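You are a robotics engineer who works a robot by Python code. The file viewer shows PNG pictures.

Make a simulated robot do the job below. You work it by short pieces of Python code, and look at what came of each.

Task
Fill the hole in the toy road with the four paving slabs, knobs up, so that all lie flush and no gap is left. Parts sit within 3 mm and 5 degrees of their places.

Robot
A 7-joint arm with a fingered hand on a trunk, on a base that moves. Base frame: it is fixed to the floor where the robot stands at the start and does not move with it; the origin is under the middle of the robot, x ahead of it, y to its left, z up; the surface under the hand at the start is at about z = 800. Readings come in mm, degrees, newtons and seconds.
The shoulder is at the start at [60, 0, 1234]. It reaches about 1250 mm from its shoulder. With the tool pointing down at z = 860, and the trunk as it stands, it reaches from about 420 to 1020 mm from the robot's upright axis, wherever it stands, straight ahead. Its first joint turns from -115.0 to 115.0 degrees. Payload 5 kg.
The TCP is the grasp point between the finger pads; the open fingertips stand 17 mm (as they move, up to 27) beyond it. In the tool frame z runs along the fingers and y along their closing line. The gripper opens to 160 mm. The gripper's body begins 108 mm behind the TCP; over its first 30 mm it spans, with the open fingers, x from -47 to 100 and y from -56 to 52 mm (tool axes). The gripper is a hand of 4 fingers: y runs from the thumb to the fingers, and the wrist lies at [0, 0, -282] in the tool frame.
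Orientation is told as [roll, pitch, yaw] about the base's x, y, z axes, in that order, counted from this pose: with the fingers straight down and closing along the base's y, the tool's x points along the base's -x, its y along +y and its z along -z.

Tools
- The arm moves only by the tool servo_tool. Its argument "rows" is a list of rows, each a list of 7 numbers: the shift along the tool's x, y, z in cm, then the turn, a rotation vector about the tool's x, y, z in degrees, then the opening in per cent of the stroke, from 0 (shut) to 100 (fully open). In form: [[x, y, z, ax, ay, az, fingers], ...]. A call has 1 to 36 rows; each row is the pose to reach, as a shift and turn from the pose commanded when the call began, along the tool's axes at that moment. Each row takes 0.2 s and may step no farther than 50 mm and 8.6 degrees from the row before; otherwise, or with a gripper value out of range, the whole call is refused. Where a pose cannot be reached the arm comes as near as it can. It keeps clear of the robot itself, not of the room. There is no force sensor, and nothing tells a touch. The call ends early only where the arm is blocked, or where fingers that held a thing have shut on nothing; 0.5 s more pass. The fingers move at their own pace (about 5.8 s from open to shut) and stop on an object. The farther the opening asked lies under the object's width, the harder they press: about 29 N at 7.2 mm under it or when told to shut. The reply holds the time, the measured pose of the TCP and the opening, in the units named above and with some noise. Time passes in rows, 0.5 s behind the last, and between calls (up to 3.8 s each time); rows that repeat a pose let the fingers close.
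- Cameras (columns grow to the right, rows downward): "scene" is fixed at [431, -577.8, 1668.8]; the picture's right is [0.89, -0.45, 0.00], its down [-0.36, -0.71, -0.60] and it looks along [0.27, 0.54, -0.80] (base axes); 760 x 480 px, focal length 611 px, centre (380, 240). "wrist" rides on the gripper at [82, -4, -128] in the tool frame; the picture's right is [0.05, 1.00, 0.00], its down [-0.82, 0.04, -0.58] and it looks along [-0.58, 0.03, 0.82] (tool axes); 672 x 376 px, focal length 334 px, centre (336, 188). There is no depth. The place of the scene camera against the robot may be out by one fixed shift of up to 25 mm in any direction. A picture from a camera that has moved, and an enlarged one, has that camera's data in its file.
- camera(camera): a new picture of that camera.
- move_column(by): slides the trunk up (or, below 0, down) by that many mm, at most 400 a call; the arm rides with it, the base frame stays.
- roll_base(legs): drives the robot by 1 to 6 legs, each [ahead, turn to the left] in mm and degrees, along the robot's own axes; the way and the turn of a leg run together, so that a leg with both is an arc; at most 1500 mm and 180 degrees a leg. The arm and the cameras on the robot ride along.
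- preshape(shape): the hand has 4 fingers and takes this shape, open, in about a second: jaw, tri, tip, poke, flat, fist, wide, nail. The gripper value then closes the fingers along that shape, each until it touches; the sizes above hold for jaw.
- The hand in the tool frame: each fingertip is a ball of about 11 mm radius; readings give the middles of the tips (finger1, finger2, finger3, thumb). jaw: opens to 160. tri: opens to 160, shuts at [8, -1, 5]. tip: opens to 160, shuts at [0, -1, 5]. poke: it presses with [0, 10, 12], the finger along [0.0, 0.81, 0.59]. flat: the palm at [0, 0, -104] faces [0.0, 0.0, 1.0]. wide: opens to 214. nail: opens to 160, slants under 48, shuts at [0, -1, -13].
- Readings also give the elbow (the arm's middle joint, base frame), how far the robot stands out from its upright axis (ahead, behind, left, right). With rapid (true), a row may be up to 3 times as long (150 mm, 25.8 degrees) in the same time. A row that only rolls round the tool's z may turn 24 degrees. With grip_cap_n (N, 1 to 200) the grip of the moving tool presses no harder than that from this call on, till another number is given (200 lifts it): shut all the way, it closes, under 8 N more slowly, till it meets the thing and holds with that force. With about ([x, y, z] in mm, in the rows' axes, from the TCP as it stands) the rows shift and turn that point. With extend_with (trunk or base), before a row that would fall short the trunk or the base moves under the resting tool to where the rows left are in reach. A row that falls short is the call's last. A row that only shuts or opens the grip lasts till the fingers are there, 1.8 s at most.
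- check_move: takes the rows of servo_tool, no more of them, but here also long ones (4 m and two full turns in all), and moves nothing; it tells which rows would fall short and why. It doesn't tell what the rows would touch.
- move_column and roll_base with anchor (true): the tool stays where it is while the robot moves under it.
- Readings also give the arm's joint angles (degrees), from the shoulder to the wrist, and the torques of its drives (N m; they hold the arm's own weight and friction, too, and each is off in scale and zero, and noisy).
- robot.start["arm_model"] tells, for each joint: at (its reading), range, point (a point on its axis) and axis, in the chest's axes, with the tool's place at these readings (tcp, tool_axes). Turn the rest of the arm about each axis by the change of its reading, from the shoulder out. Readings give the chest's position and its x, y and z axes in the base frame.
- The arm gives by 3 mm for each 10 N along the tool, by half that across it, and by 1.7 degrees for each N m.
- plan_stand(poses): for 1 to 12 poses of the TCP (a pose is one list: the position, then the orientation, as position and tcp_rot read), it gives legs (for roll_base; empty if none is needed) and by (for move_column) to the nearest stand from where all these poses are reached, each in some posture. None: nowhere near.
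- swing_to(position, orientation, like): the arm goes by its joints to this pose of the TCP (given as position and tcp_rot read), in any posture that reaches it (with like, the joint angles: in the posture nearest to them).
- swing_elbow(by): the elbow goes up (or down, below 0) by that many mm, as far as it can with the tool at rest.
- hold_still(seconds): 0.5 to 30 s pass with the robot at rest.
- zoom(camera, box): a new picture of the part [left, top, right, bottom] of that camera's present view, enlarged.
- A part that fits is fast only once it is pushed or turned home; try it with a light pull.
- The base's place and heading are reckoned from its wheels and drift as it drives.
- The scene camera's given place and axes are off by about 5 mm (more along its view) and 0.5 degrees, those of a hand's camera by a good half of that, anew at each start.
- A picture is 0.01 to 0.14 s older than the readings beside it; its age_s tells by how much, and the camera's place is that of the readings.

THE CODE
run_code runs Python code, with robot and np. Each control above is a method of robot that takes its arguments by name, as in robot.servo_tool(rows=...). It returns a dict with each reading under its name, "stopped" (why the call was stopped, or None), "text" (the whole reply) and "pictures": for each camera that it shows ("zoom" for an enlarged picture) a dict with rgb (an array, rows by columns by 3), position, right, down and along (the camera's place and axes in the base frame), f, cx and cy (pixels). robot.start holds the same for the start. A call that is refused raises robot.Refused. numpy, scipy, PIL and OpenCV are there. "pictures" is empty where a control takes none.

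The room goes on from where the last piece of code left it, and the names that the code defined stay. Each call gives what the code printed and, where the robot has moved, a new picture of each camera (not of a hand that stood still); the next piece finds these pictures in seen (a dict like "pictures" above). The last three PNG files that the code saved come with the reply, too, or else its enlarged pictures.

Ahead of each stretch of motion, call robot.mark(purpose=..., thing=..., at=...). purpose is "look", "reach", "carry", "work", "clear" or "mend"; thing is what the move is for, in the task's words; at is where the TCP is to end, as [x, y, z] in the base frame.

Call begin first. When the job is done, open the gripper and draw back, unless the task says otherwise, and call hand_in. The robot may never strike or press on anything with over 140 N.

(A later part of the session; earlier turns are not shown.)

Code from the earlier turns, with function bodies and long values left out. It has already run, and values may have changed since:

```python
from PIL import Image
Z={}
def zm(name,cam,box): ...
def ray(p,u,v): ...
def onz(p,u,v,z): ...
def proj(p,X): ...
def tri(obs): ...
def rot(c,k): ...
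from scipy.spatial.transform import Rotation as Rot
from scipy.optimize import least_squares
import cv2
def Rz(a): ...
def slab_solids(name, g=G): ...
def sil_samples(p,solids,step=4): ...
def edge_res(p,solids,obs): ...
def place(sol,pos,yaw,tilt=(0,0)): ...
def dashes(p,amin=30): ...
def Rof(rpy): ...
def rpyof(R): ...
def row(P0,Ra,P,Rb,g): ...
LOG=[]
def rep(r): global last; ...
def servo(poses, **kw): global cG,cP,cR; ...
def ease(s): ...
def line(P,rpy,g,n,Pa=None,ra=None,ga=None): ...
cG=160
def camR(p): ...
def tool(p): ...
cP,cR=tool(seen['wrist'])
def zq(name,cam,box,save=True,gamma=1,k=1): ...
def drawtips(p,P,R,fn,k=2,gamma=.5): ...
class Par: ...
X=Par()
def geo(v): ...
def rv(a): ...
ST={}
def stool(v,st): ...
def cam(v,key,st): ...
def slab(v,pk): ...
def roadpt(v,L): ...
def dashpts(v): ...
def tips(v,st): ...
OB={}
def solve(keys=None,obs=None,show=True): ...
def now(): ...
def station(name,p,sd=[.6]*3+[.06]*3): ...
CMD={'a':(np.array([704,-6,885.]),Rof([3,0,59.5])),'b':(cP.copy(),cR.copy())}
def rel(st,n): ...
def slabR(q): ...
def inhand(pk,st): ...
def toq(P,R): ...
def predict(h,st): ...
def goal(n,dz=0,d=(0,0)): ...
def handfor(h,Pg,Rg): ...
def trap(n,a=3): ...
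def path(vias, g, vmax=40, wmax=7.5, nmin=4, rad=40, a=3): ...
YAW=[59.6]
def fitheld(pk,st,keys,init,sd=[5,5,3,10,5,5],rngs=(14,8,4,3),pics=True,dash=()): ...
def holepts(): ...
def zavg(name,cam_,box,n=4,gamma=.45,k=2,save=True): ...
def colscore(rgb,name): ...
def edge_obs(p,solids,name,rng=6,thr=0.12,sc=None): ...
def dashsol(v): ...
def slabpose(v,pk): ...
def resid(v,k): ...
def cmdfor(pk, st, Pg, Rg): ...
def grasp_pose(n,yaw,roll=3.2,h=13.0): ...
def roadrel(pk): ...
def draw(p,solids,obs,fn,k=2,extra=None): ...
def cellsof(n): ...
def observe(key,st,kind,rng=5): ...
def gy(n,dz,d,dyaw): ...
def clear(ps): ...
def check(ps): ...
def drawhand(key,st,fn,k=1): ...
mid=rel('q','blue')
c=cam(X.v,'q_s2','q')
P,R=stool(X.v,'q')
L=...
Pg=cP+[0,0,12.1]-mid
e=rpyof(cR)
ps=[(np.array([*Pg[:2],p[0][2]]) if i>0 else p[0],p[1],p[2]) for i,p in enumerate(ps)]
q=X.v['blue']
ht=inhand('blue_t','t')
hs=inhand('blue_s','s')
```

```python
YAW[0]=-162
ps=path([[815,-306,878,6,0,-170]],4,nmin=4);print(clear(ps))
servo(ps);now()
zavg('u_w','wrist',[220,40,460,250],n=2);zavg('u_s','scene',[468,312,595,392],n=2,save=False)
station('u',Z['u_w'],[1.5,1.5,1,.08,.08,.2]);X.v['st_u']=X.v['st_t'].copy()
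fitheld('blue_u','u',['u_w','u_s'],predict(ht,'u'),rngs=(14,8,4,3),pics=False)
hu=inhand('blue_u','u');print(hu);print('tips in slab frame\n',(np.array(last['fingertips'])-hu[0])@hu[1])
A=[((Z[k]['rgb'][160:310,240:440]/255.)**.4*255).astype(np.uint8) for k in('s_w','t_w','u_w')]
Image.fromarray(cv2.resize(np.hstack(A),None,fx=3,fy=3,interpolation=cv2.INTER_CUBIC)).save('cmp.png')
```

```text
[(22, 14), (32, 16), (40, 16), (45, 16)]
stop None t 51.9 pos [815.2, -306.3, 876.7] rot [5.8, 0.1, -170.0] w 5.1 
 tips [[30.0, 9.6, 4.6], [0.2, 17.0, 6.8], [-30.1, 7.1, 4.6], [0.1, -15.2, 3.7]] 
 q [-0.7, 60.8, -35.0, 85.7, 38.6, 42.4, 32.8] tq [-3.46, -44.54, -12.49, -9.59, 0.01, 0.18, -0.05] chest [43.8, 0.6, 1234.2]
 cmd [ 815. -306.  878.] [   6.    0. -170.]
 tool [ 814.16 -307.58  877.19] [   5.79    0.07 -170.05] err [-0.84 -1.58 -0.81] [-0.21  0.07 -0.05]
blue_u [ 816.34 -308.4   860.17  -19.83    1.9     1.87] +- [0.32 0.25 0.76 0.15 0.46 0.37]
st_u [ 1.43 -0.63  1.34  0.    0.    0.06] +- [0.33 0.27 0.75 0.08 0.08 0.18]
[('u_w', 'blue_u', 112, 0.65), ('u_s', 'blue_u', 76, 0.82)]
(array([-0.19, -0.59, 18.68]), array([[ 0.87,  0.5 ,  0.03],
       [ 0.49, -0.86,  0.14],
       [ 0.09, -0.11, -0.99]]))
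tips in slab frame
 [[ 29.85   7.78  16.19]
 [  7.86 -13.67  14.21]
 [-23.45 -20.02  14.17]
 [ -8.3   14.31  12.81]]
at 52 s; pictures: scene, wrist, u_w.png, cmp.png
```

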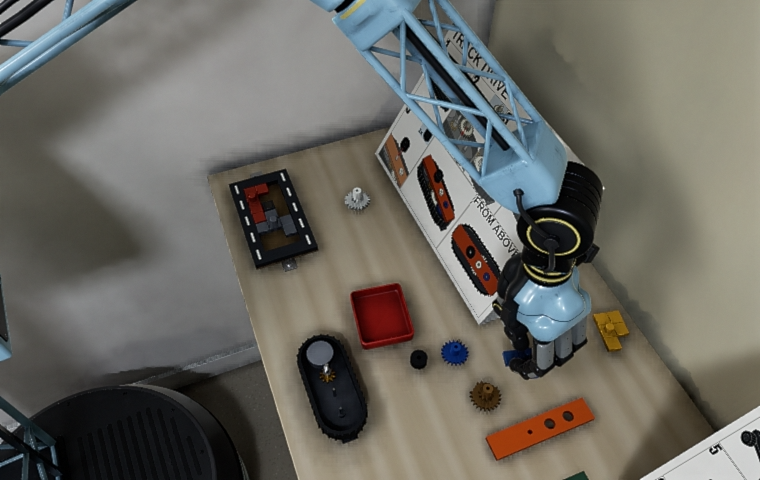

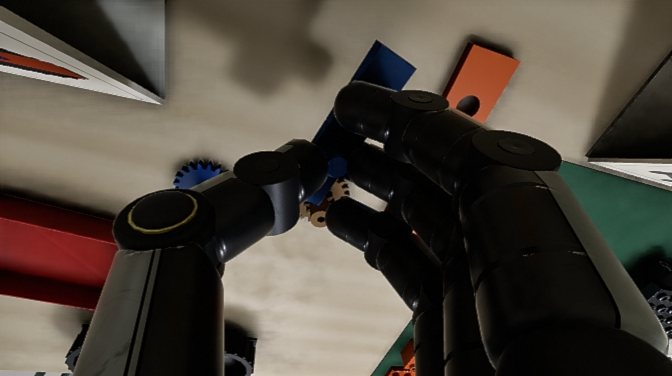

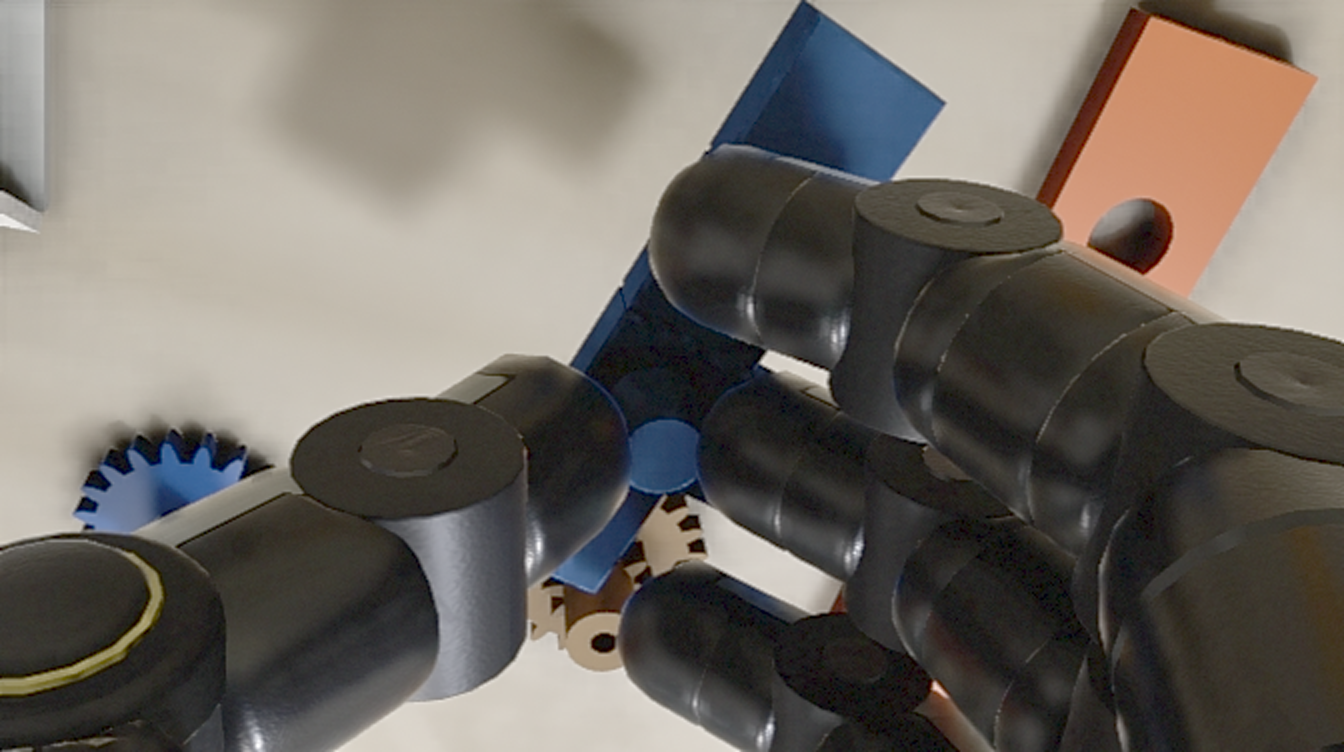

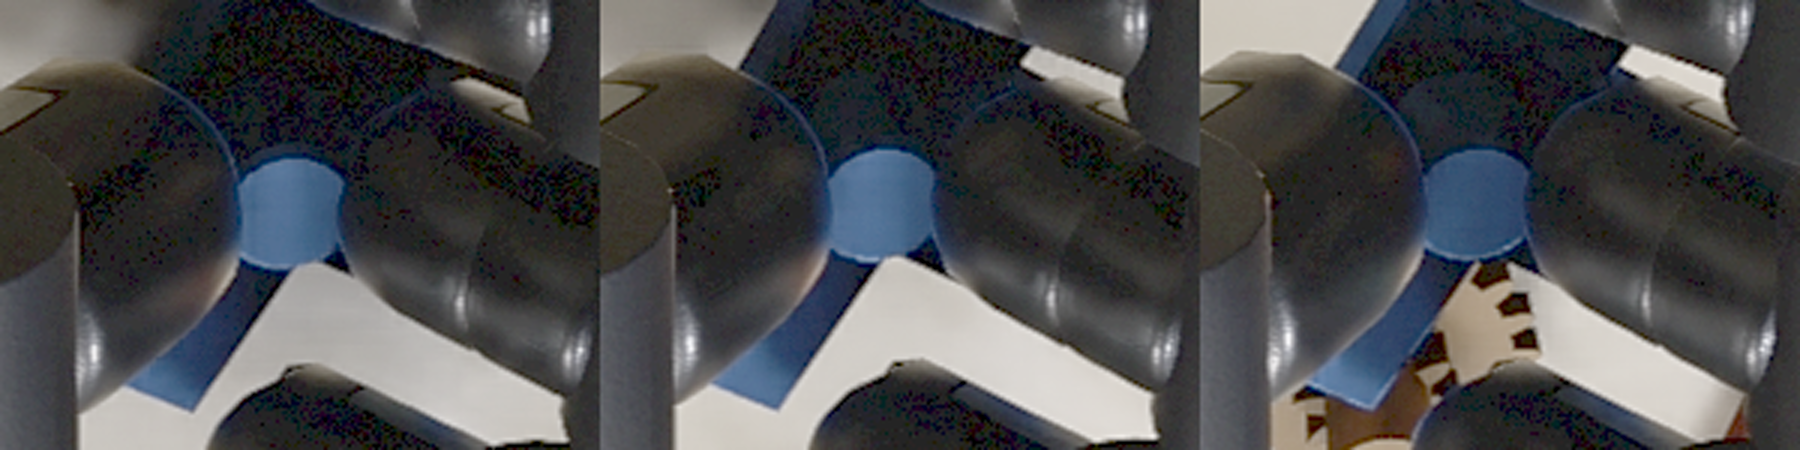

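```python
Ph,Rh=handfor(hu,*goal('blue',14));e=rpyof(Rh);e[2]-=360;print(Ph,e)
ps=path([[740,-280,892,7,-1,-182],[Ph[0]+25,Ph[1]-60,882,e[0],e[1],e[2]+3],[Ph[0]+1,Ph[1]-2,872,*e],[*Ph,*e]],4,vmax=38)
cl=clear(ps);print(len(ps),cl);check(ps)
if min(c[0] for c in cl)>=12:
    servo(ps);now()
    zavg('v_w','wrist',[220,30,460,250],n=3),zavg('v_s','scene',[215,160,342,240],n=3),zavg('v_w2','wrist',[100,0,600,330],n=2)
    station('v',Z['v_w'],[1.2]*3+[.12]*3);q=predict(hu,'v');print('pred',q)
    fitheld('blue_v','v',['v_w','v_s'],q,dash=['v_w','v_w2'],pics=False);roadrel('blue_v')
    hv=inhand('blue_v','v');print(hv);print('tips in slab frame\n',(np.array(last['fingertips'])-hv[0])@hv[1])
```

```text
[611.18 188.63 846.78] [   7.99    1.6  -245.15]
18 [(47, 16), (56, 16), (70, 16), (80, 16), (84, 16), (88, 8), (100, 8), (111, 8), (120, 12), (128, 12), (135, 14), (140, 14), (145, 14), (151, 14), (159, 14), (167, 14), (164, 14), (159, 14)]
every row is in reach
stop stopped in row 13: the arm was blocked; the commanded pose is now the measured one t 54.9 pos [665.4, 5.5, 886.0] rot [7.4, 0.9, 135.3] w 3.6 
 tips [[29.5, 11.1, 6.6], [0.2, 17.0, 6.8], [-29.8, 8.1, 5.5], [0.1, -15.2, 3.7]] 
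 q [-40.5, 54.8, -47.2, 115.0, 53.1, 40.7, 94.5] tq [-7.16, -37.18, -12.66, -5.76, -0.12, 0.5, -0.18] chest [44.7, -1.4, 1232.7]
 cmd [611.18 188.63 846.78] [  7.99   1.6  114.85]
clock: 54.9
position: [665.4, 5.5, 886.0]
tcp_rot: [7.4, 0.9, 135.3]
grip_width: 3.6
shape: jaw
fingertips: [[29.5, 11.1, 6.6], [0.2, 17.0, 6.8], [-29.8, 8.1, 5.5], [0.1, -15.2, 3.7]]
joint angles: [-40.5, 54.8, -47.2, 115.0, 53.1, 40.7, 94.5]
joint torques: [-7.16, -37.18, -12.66, -5.76, -0.12, 0.5, -0.18]
elbow: [445.3, 250.3, 1494.8]
joints allow a turn about the tool's z of: [90.0, -360.0]
trunk travel left (down, up): [-589.0, 401.0]
robot x, y, heading: [43.9, -0.3, 0.1]
stands out: [721.0, 310.0, 350.0, 350.0]
chest position: [44.7, -1.4, 1232.7]
chest axes: [[1.0, -0.0007, -0.0006], [0.0007, 1.0, 0.0009], [0.0006, -0.0009, 1.0]]
stopped in row 13: the arm was blocked; the commanded pose is now the measured one
 tool [667.3    6.39 885.83] [  7.36   1.19 135.25] err [  56.11 -182.24   39.04] [-0.62 -0.4  20.4 ]
pred [637.6   95.9  847.75 -74.62   0.82  -0.04]
blue_v [636.49  99.7  848.06 -76.17   1.5    1.05] +- [0.46 0.45 0.74 0.24 0.64 1.  ]
st_v [-0.63  3.12  1.6   0.03  0.04 -0.08] +- [0.46 0.45 0.65 0.12 0.11 0.11]
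[('v_w', 'blue_v', 126, 0.9), ('v_s', 'blue_v', 5, 1.84), ('v_w', 'dash', 7, 1.07), ('v_w2', 'dash', 3, 0.56)]
blue_v off (road axes) [ 34.61 -85.07  33.85] yaw 18.88 tilt [1.5  1.05]
(array([-1.03, -0.9 , 19.92]), array([[ 0.85,  0.52,  0.05],
       [ 0.51, -0.85,  0.13],
       [ 0.11, -0.09, -0.99]]))
tips in slab frame
 [[ 30.67   6.87  16.29]
 [  8.72 -13.4   15.45]
 [-21.55 -21.32  14.07]
 [ -8.14  14.18  14.2 ]]
at 55 s; pictures: scene, wrist, v_w.png, v_s.png, v_w2.png
```

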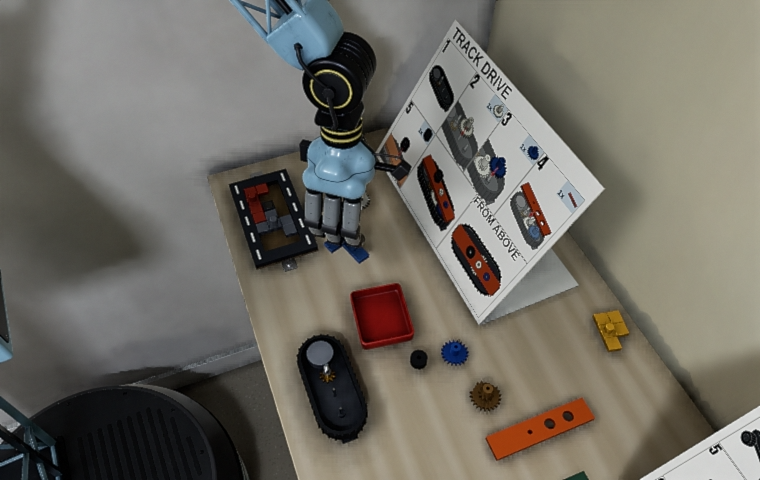

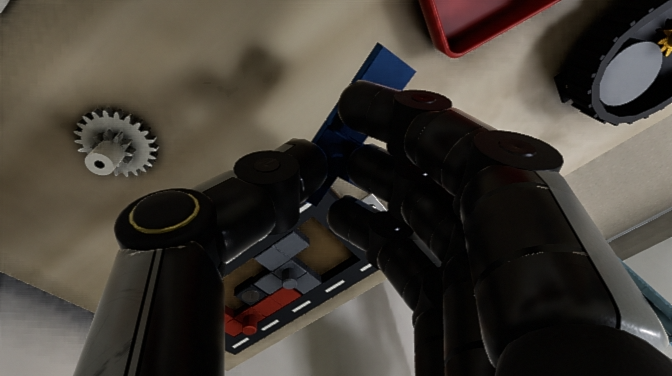

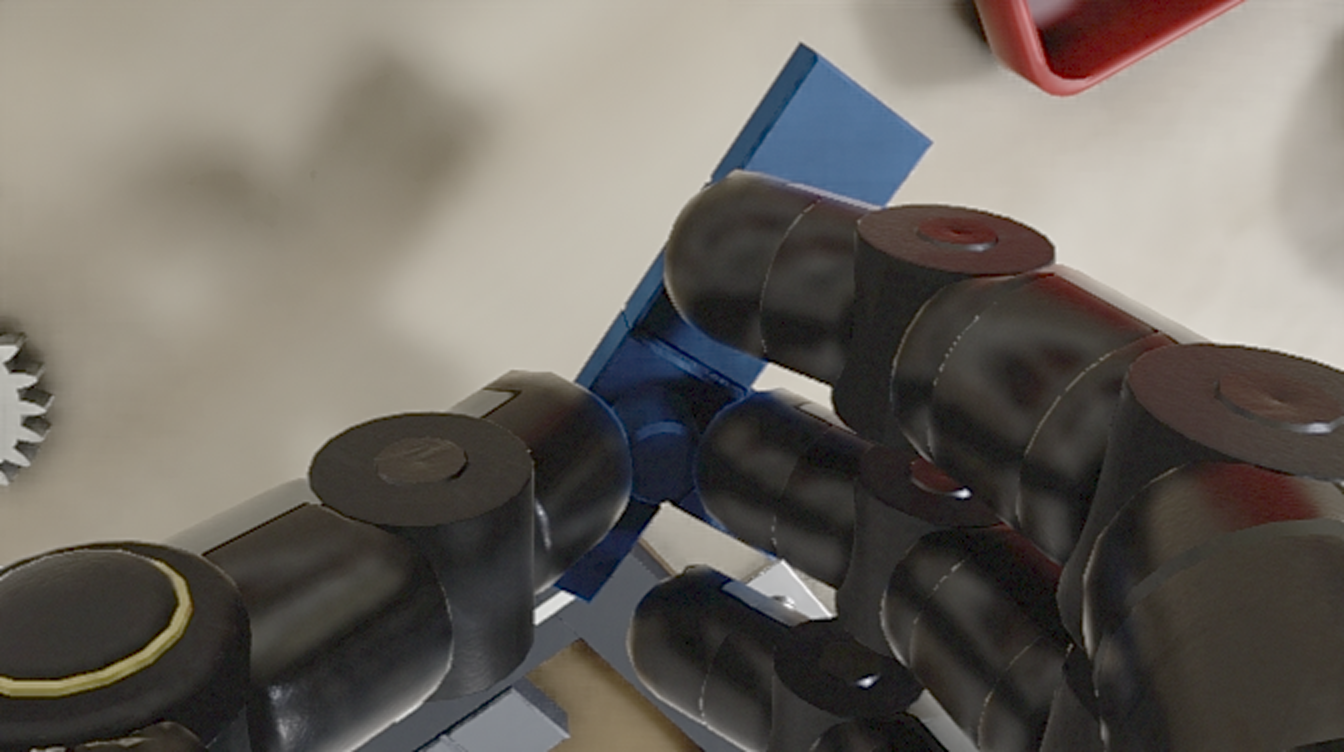

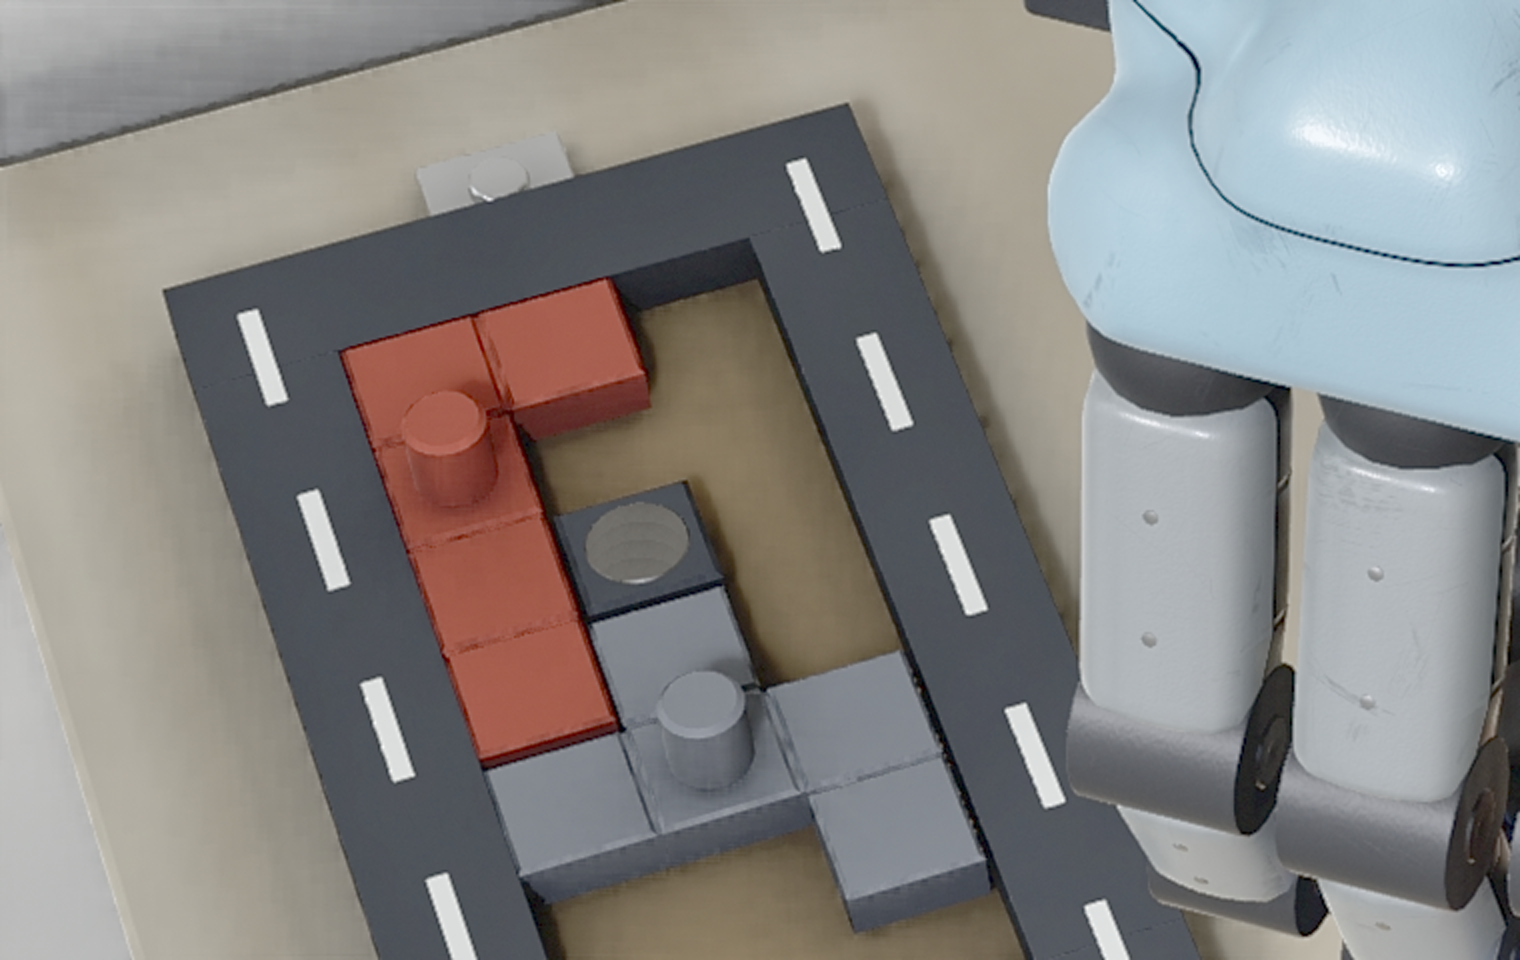

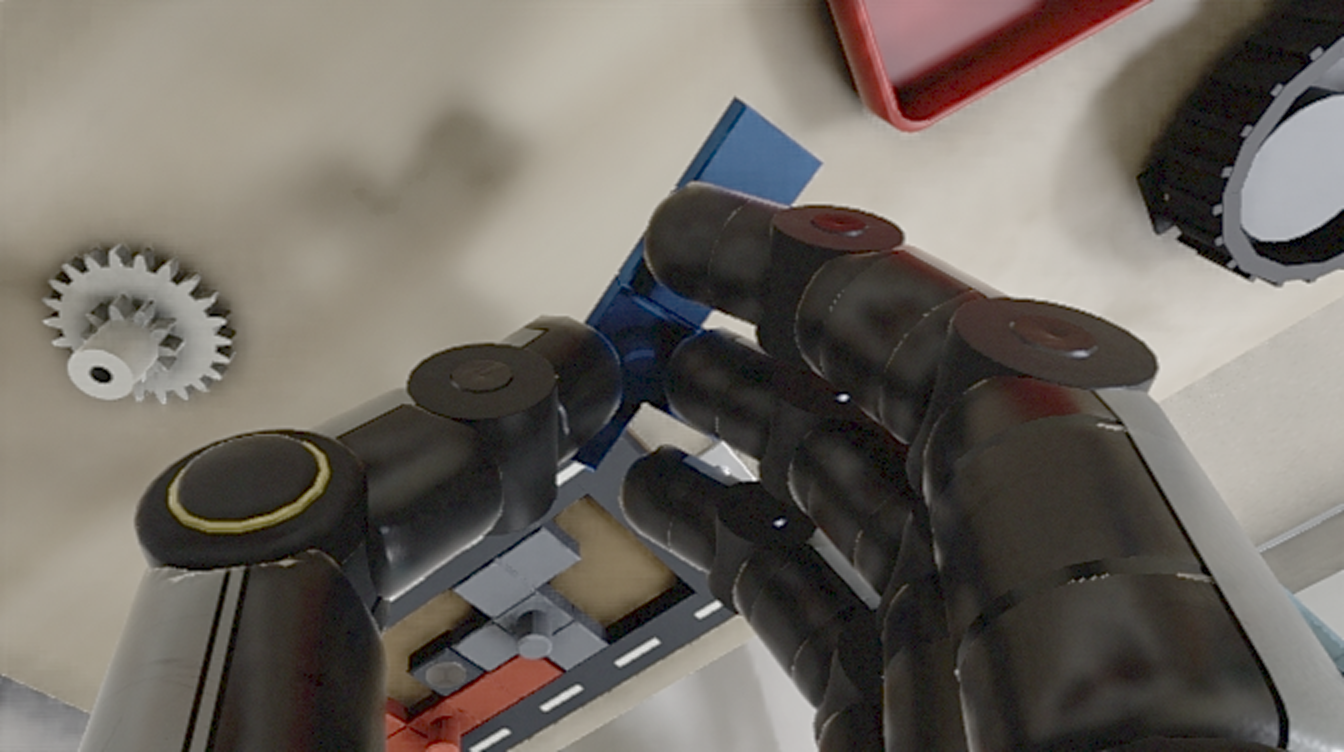

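```python
for k in list(OB):
    if k[1]=='v': OB.pop(k)
AM=robot.start['arm_model'];Q0=np.array(AM['at']);PT=np.array(AM['point']);AX=np.array(AM['axis']);AX/=np.linalg.norm(AX,axis=1)[:,None];CH=np.array([43.2,0,1234.])
def fk(q):
    R=np.eye(3);t=np.zeros(3);pts=[]
    for i in range(7):
        pts.append(R@PT[i]+t+CH);Ri=rv(AX[i]*(q[i]-Q0[i]));t=t+R@(PT[i]-Ri@PT[i]);R=R@Ri
    return R@np.array(AM['tcp'])+t+CH,R@np.array(AM['tool_axes']).T,np.array(pts)
for r in LOG:
    P,R,pts=fk(r['joint angles']);print(r['clock'],r['joint angles'],'elbow',r['elbow'],pts[3].round(),'dP',(P-r['position']).round(1))
def ik(P,R,j3,q0):
    def f(x):
        q=np.insert(x,2,j3);p,r,_=fk(q);return np.concatenate([p-P,5*Rot.from_matrix(r@R.T).as_rotvec(degrees=True)])
    s=least_squares(f,np.delete(q0,2));return np.insert(s.x,2,j3),s.cost
q=np.array(last['joint angles'])
for j3 in range(-45,46,5):
    q,cst=ik(Ph,Rh,j3,q);print(q.round(1),round(cst,2),fk(q)[2][3].round())
print(robot.check_move(rows=[[0,0,-1,0,0,0,2.5]]))
```

```text
3.3 [18.4, 29.4, 21.9, 115.9, -17.3, 37.7, -75.3] elbow [371.1, -75.8, 1651.5] [ 374.  -73. 1649.] dP [0.9 1.1 0.8]
8.2 [24.4, 48.3, 29.5, 111.0, -38.5, 33.6, -118.6] elbow [475.0, -143.6, 1537.0] [ 474. -145. 1538.] dP [-0.2 -0.6 -0. ]
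9.8 [21.8, 52.7, 26.0, 110.0, -41.4, 29.6, -116.3] elbow [499.9, -139.4, 1502.6] [ 501. -139. 1506.] dP [0.2 0.4 0.3]
12.6 [21.6, 53.3, 25.7, 109.7, -41.6, 29.4, -116.2] elbow [501.5, -139.4, 1500.8] [ 504. -139. 1501.] dP [-1.4 -0.3 -0.2]
14.1 [22.5, 51.3, 27.1, 110.3, -40.6, 30.8, -116.8] elbow [491.8, -139.9, 1514.3] [ 493. -140. 1516.] dP [ 2.3 -0.7  0.7]
19.2 [-32.0, 41.9, -6.8, 132.1, 32.4, -2.4, -6.0] elbow [416.0, 190.8, 1575.2] [ 416.  189. 1577.] dP [ 1.2 -0.1  0.3]
20.8 [-31.1, 43.6, -6.5, 130.3, 32.7, 0.4, -5.6] elbow [427.7, 189.5, 1566.9] [ 427.  190. 1566.] dP [0.1 0.8 0. ]
22.3 [-33.7, 40.5, -9.4, 131.2, 32.6, 3.0, -5.1] elbow [401.4, 192.9, 1585.2] [ 404.  192. 1586.] dP [ 0.2 -0.5 -0.3]
26.8 [48.4, 52.2, 22.5, 105.2, -31.5, 31.7, -127.8] elbow [397.9, -305.1, 1506.7] [ 394. -302. 1508.] dP [ 1.4 -1.1  0.3]
29.4 [47.7, 53.7, 21.7, 104.8, -32.1, 30.5, -127.2] elbow [400.7, -305.4, 1498.9] [ 402. -304. 1497.] dP [ 1.2  0.2 -0.6]
30.7 [48.4, 51.7, 22.8, 105.3, -31.3, 32.1, -127.7] elbow [391.8, -300.8, 1513.1] [ 392. -300. 1512.] dP [ 0.4  1.  -0.2]
34.3 [-21.1, 42.1, -5.8, 128.0, 6.5, 9.5, -36.6] elbow [446.3, 127.1, 1575.4] [ 447.  128. 1576.] dP [0.7 0.1 0.8]
36.1 [-24.3, 43.9, -7.9, 128.2, 7.1, 6.7, -34.5] elbow [450.2, 149.8, 1562.8] [ 449.  150. 1564.] dP [0.2 0.2 0.8]
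36.9 [-24.7, 44.0, -8.3, 127.6, 8.1, 8.1, -33.3] elbow [448.1, 152.8, 1563.6] [ 449.  152. 1563.] dP [1.  0.6 1.3]
39.4 [-11.7, 43.8, 2.0, 128.6, 5.4, 5.0, -39.4] elbow [471.1, 77.8, 1562.6] [ 472.   78. 1564.] dP [0.4 1.  0.4]
41.1 [-11.8, 43.8, 2.0, 128.6, 5.2, 5.0, -39.6] elbow [469.2, 77.2, 1562.5] [ 472.   78. 1564.] dP [0.9 0.9 0.8]
42.0 [-11.2, 43.5, 2.2, 129.5, 5.0, 4.5, -39.9] elbow [469.4, 73.0, 1564.5] [ 471.   74. 1566.] dP [0.6 1.5 1.2]
46.7 [1.7, 65.1, -31.4, 78.2, 36.7, 43.8, 28.6] elbow [569.2, -35.1, 1407.4] [ 571.  -36. 1411.] dP [ 1.2  0.1 -0.5]
49.3 [1.9, 66.0, -30.7, 78.4, 37.1, 42.4, 28.4] elbow [576.2, -37.2, 1402.3] [ 573.  -38. 1403.] dP [-0.5 -1.   0.2]
50.6 [1.8, 64.4, -31.3, 78.8, 36.4, 43.7, 28.6] elbow [567.5, -38.1, 1416.7] [ 568.  -37. 1416.] dP [-0.1  1.   0.5]
51.9 [-0.7, 60.8, -35.0, 85.7, 38.6, 42.4, 32.8] elbow [554.1, -18.5, 1446.1] [ 556.  -19. 1447.] dP [-0.3  0.2  1.3]
54.9 [-40.5, 54.8, -47.2, 115.0, 53.1, 40.7, 94.5] elbow [445.3, 250.3, 1494.8] [ 447.  252. 1498.] dP [0.2 2.1 0.7]
[-57.2  58.4 -45.  114.9  58.5  43.2 128.9] 0.0 [ 368.  354. 1469.]
[-53.5  55.6 -40.  114.9  53.1  39.5 132.7] 0.0 [ 382.  330. 1489.]
[-49.7  53.2 -35.  114.9  47.3  36.3 137.1] 0.0 [ 394.  305. 1504.]
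[-45.8  51.3 -30.  114.9  41.1  33.6 141.9] 0.0 [ 406.  281. 1517.]
[-41.9  49.7 -25.  114.9  34.4  31.3 147.4] 0.0 [ 418.  257. 1527.]
[-37.8  48.4 -20.  114.9  27.3  29.5 153.4] 0.0 [ 428.  234. 1535.]
[-33.8  47.5 -15.  114.9  19.7  28.1 159.9] 0.0 [ 439.  211. 1541.]
[-29.7  46.8 -10.  114.9  11.8  27.2 166.7] 0.0 [ 448.  188. 1545.]
[-25.6  46.4  -5.  114.9   3.6  26.8 173.8] 0.0 [ 458.  165. 1547.]
[-21.4  46.3   0.  114.9  -4.5  26.8 180.9] 0.0 [ 467.  143. 1548.]
[-17.3  46.4   5.  114.9 -12.6  27.3 187.9] 0.0 [ 476.  120. 1547.]
[-13.2  46.8  10.  114.9 -20.3  28.2 194.6] 0.0 [ 484.   97. 1545.]
[ -9.1  47.5  15.  114.9 -27.6  29.5 200.8] 0.0 [ 492.   74. 1541.]
[ -5.   48.4  20.  114.9 -34.5  31.3 206.5] 0.0 [ 501.   50. 1535.]
[ -1.   49.7  25.  114.9 -40.9  33.5 211.8] 0.0 [ 509.   25. 1527.]
[  3.   51.3  30.  114.9 -46.8  36.  216.4] 0.0 [ 517.    0. 1517.]
[  6.8  53.2  35.  114.9 -52.3  39.  220.6] 0.0 [ 524.  -26. 1504.]
[ 10.6  55.6  40.  114.9 -57.5  42.4 224.3] 0.0 [ 531.  -52. 1489.]
[ 14.3  58.4  45.  114.9 -62.3  46.3 227.5] 0.0 [ 538.  -79. 1469.]
{'stopped': None, 'text': 'every row is in reach\nfingertips at the last pose, as now bent (base frame): [[680.0, -22.0, 892.0], [654.0, -5.0, 891.0], [639.0, 22.0, 891.0], [677.0, 17.0, 890.0]]', 'every row is in reach': '', 'fingertips at the last pose, as now bent (base frame)': [[680.0, -22.0, 892.0], [654.0, -5.0, 891.0], [639.0, 22.0, 891.0], [677.0, 17.0, 890.0]], 'pictures': {}}
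at 55 s; pictures: scene, wrist
```

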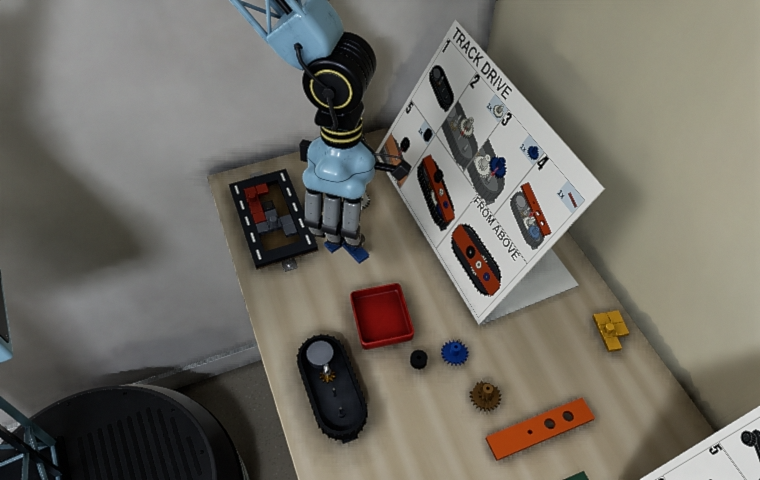

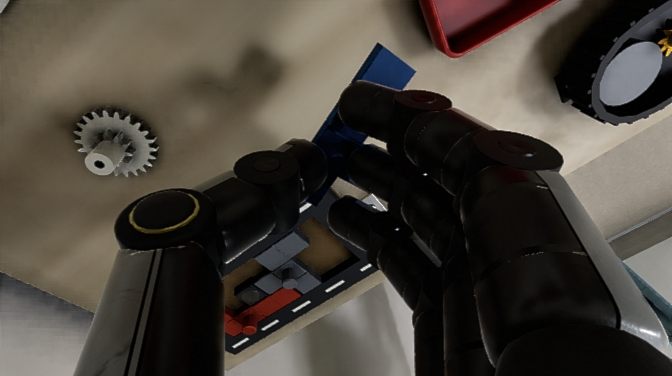

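```python
robot.mark(purpose='mend',thing='blue paving slab',at=[666,7,886])
r=rep(robot.swing_elbow(by=62));print(r['elbow'],r['text'][-200:])
def fkpose(): return fk(last['joint angles'])[:2]
cP,cR=fkpose();cP=cP+[.7,0,0];print(cP,rpyof(cR));YAW[0]=rpyof(cR)[2]-360
def servo(poses,**kw):
    global cP,cR,cG
    rows=[[float(x) for x in row(cP,cR,P,R,np.clip(g/1.6,0,100))] for P,R,g in poses]
    r=robot.servo_tool(rows=rows,**kw)
    cP,cR,cG=np.array(poses[-1][0],float),poses[-1][1],poses[-1][2]
    rep(r);print(' cmd',cP,rpyof(cR),'fk',fkpose()[0],'elbow',r['elbow'])
    if r['stopped']:
        cP,cR=fkpose();raise RuntimeError(r['text'])
    return r
if r['elbow'][1]<130 and not r['stopped']:
    robot.mark(purpose='carry',thing='blue paving slab',at=[611,189,834])
    servo(path([[Ph[0]+10,Ph[1]-40,874,e[0],e[1],e[2]+2]],4,vmax=38))
    zavg('v_w','wrist',[220,30,460,250],n=1,k=1)
```

```text
stop None t 56.5 pos [665.2, 8.4, 885.7] rot [7.4, 0.9, 135.4] w 4.8 
 tips [[30.1, 11.8, 5.8], [0.2, 16.0, 6.3], [-29.8, 10.3, 5.7], [-0.7, -15.4, 4.9]] 
 q [-24.5, 45.7, -25.9, 114.9, 25.9, 30.1, 116.3] tq [-2.08, -35.6, -8.53, -6.81, 0.05, 0.49, -0.29] chest [43.2, 0.7, 1233.7]
[459.5, 143.2, 1558.8] robot x, y, heading: [43.9, -0.3, 0.1]
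stands out: [721.0, 310.0, 350.0, 350.0]
chest position: [43.2, 0.7, 1233.7]
chest axes: [[1.0, -0.0003, -0.0001], [0.0003, 1.0, -0.0004], [0.0001, 0.0004, 1.0]]
[667.32   7.2  886.55] [  7.36   1.07 135.39]
at 56 s; pictures: scene, wrist
```

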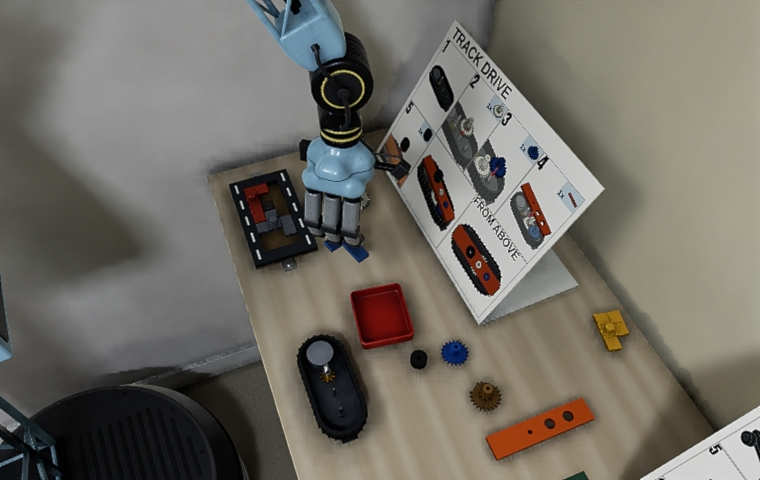

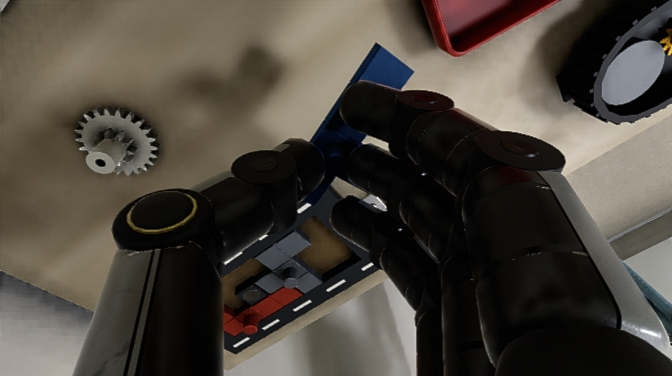

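```python
zavg('v_w','wrist',[220,40,460,250],n=3,save=False);zavg('v_s','scene',[280,205,407,285],n=2,save=False)
for k in('st_v','tp_v','blue_v'): X.v.pop(k)
def station(name,p,sd=[.6]*3+[.06]*3):
    P,R=tool(p);Pf,Rf=fkpose();R=Rot.from_matrix([R,Rof(last['tcp_rot']),Rf]).mean().as_matrix()
    ST[name]=(.8*(Pf+[1.2,0,-.2])+.2*P,R);X.add('st_'+name,[0]*6,sd);CMD[name]=(cP.copy(),cR.copy())
    t=np.array(last['fingertips']);X.add('tp_'+name,[t[0,1],t[1,1],t[2,1],t[3,1],t[:3,2].mean(),t[3,2]],[.5,.5,.5,.5,.3,.5])
station('v',Z['v_w'],[1]*3+[.1]*3)
fitheld('blue_v','v',['v_w','v_s'],predict(hu,'v'))
hv=inhand('blue_v','v');print(hv);print('tips in slab frame\n',(np.array(last['fingertips'])-hv[0])@hv[1])
A=[((Z[k]['rgb'][160:310,240:440]/255.)**.4*255).astype(np.uint8) for k in('t_w','u_w','v_w')]
Image.fromarray(cv2.resize(np.hstack(A),None,fx=3,fy=3,interpolation=cv2.INTER_CUBIC)).save('cmp.png')
q=np.array(last['joint angles'])
for j3 in range(-25,11,5):
    q,cst=ik(cP,cR,j3,q);print(q.round(1),round(cst,2),fk(q)[2][3].round())
```

```text
blue_v [665.9    5.77 866.29 -76.37   2.06   1.28] +- [0.18 0.44 0.67 0.11 0.31 0.47]
st_v [-0.54 -0.96  0.27  0.01  0.   -0.  ] +- [0.2  0.44 0.65 0.1  0.1  0.09]
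[('v_w', 'blue_v', 141, 1.06), ('v_s', 'blue_v', 122, 0.29)]
(array([-1.06, -1.74, 20.42]), array([[ 0.85,  0.53,  0.06],
       [ 0.51, -0.85,  0.14],
       [ 0.12, -0.09, -0.99]]))
tips in slab frame
 [[ 31.62   6.18  18.17]
 [  8.47 -13.13  16.48]
 [-20.   -24.03  14.5 ]
 [ -8.63  13.09  13.48]]
[-23.8  45.5 -25.  114.8  24.6  29.9 117.4] 0.0 [ 461.  138. 1556.]
[-19.8  44.3 -20.  114.8  17.3  28.7 123.6] 0.0 [ 464.  114. 1563.]
[-15.8  43.5 -15.  114.8   9.9  28.  130. ] 0.0 [ 466.   91. 1568.]
[-11.7  42.8 -10.  114.8   2.5  27.7 136.5] 0.0 [ 468.   68. 1571.]
[ -7.7  42.5  -5.  114.8  -4.9  27.7 143. ] 0.0 [ 469.   45. 1573.]
[ -3.6  42.4   0.  114.8 -12.1  28.2 149.2] 0.0 [ 471.   23. 1574.]
[  0.5  42.5   5.  114.8 -19.   29.  155.2] 0.0 [ 472.    0. 1573.]
[  4.6  42.8  10.  114.8 -25.6  30.1 160.8] 0.0 [ 473.  -22. 1571.]
at 56 s; pictures: v_w.png, v_s.png, cmp.png
```

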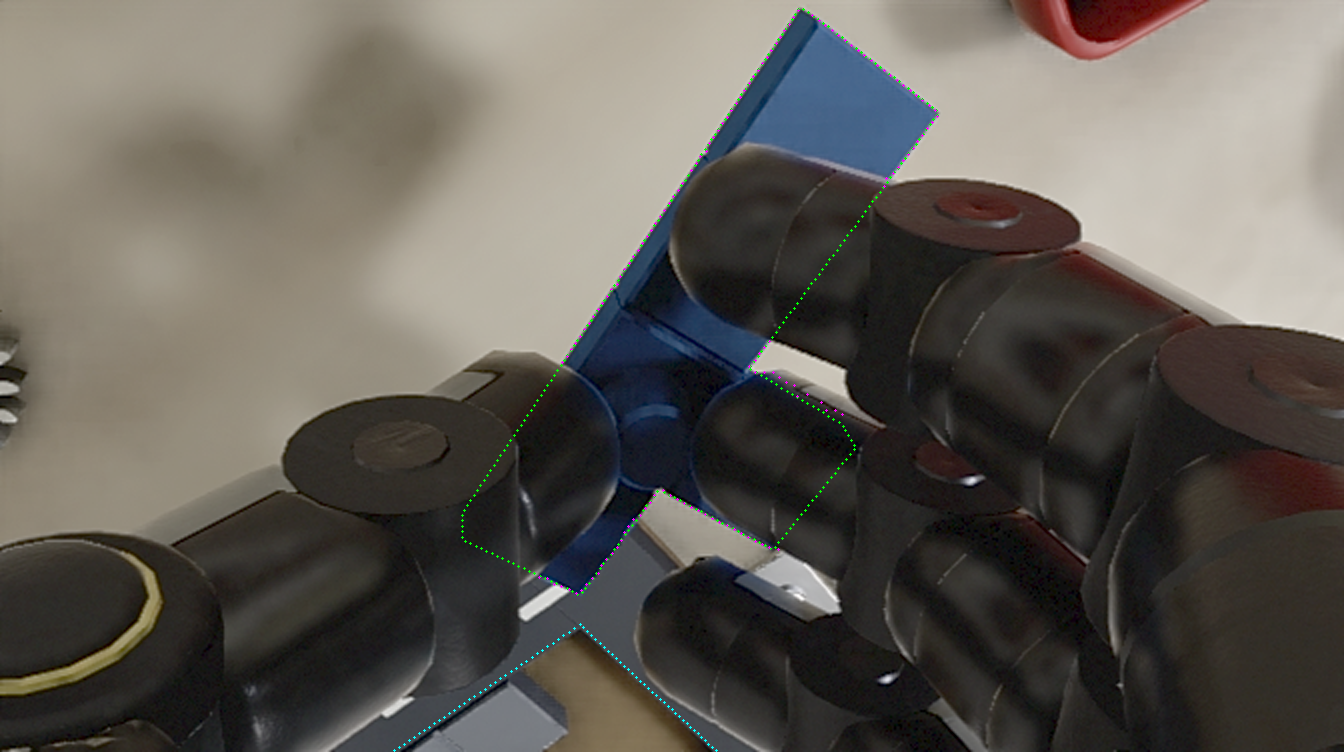

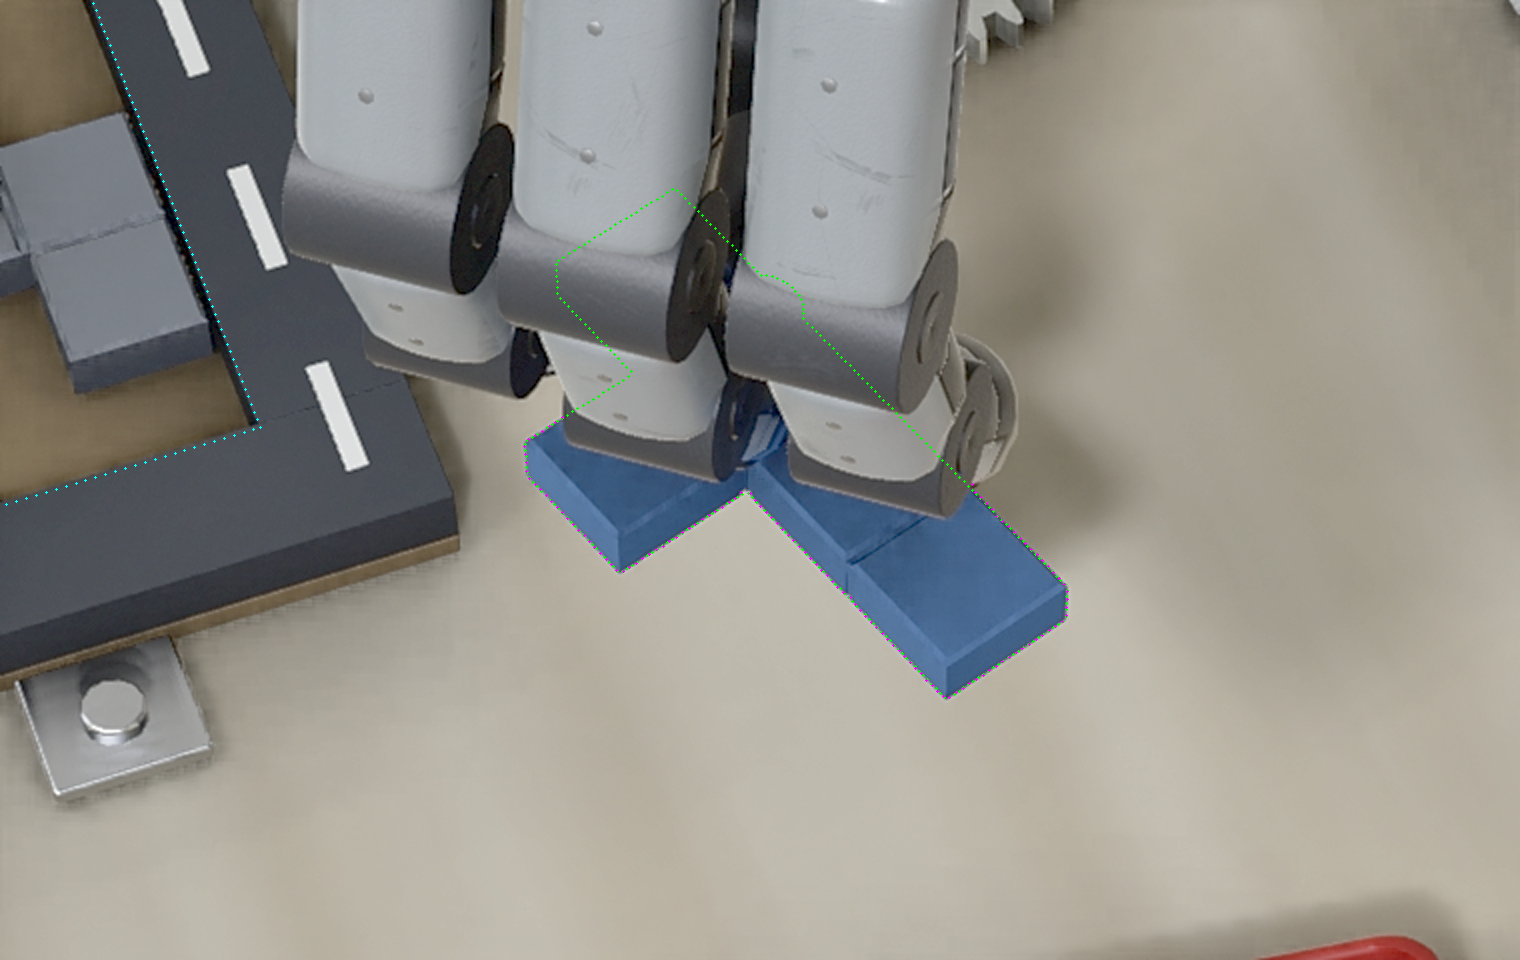

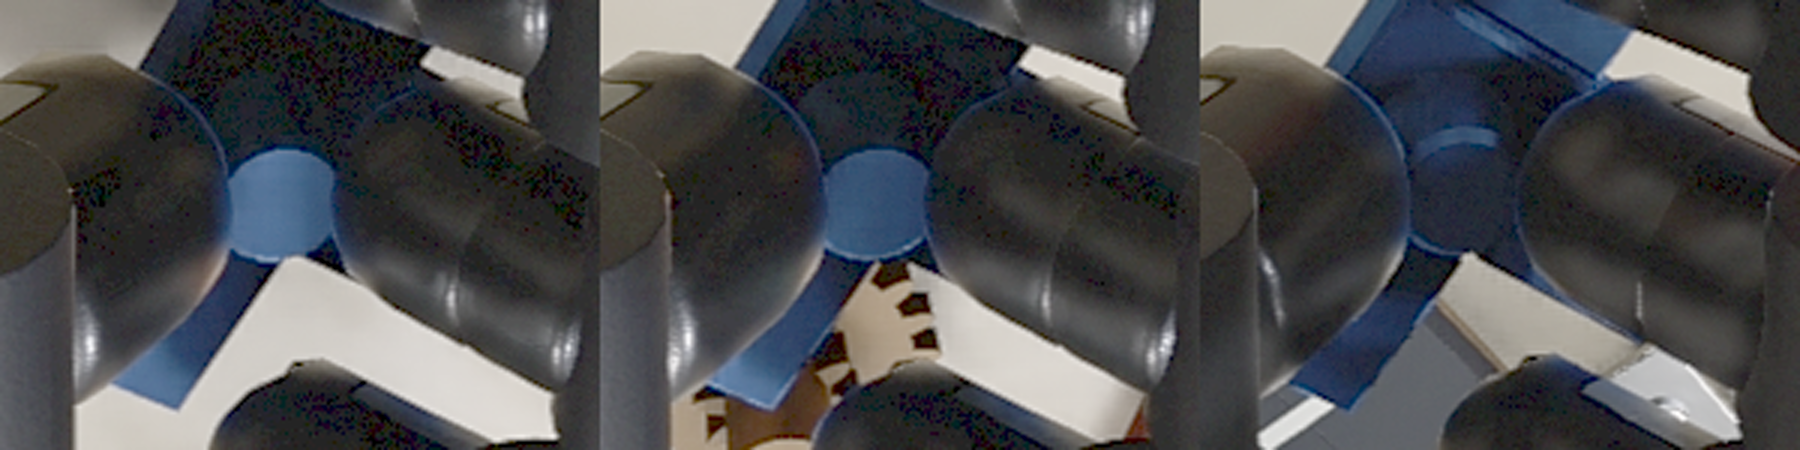

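```python
r=rep(robot.swing_elbow(by=18));print(r['elbow'])
hv2=(hv[0]+[.4,0,-.7],hv[1]);Ph,Rh=handfor(hv2,*goal('blue',14));e=rpyof(Rh);e[2]-=360;print(Ph,e)
if r['elbow'][1]<75 and not r['stopped']:
    robot.mark(purpose='carry',thing='blue paving slab',at=[611,189,834])
    r=servo(path([[Ph[0]+8,Ph[1]-35,866,e[0],e[1],e[2]+1]],4,vmax=40,a=2))
    if r['elbow'][1]<178:
        r=servo(path([[Ph[0]+1,Ph[1]-3,860,*e],[*Ph,*e]],4,vmax=40,a=2,nmin=4))
now()
zavg('x_w','wrist',[220,40,460,250],n=3),zavg('x_s','scene',[215,160,342,240],n=3),zavg('x_w2','wrist',[100,0,600,330],n=2)
```

```text
stop None t 57.5 pos [666.2, 6.0, 886.5] rot [7.4, 0.9, 135.3] w 4.8 
 tips [[30.1, 11.8, 5.8], [0.2, 16.0, 6.3], [-29.8, 10.3, 5.7], [-0.7, -15.4, 4.9]] 
 q [-15.8, 43.4, -15.0, 115.0, 9.8, 27.9, 130.2] tq [-2.91, -36.78, -5.75, -6.83, 0.04, 0.56, -0.31] chest [42.1, 0.1, 1232.2]
[466.4, 93.1, 1565.3]
[610.16 188.4  847.98] [   7.92    3.4  -243.27]
 tool [666.66   5.55 886.27] [  7.36   1.16 135.24] err [-0.66 -1.65 -0.29] [-0.    0.1  -0.15]
at 58 s; pictures: scene, wrist, x_w.png, x_s.png, x_w2.png
```

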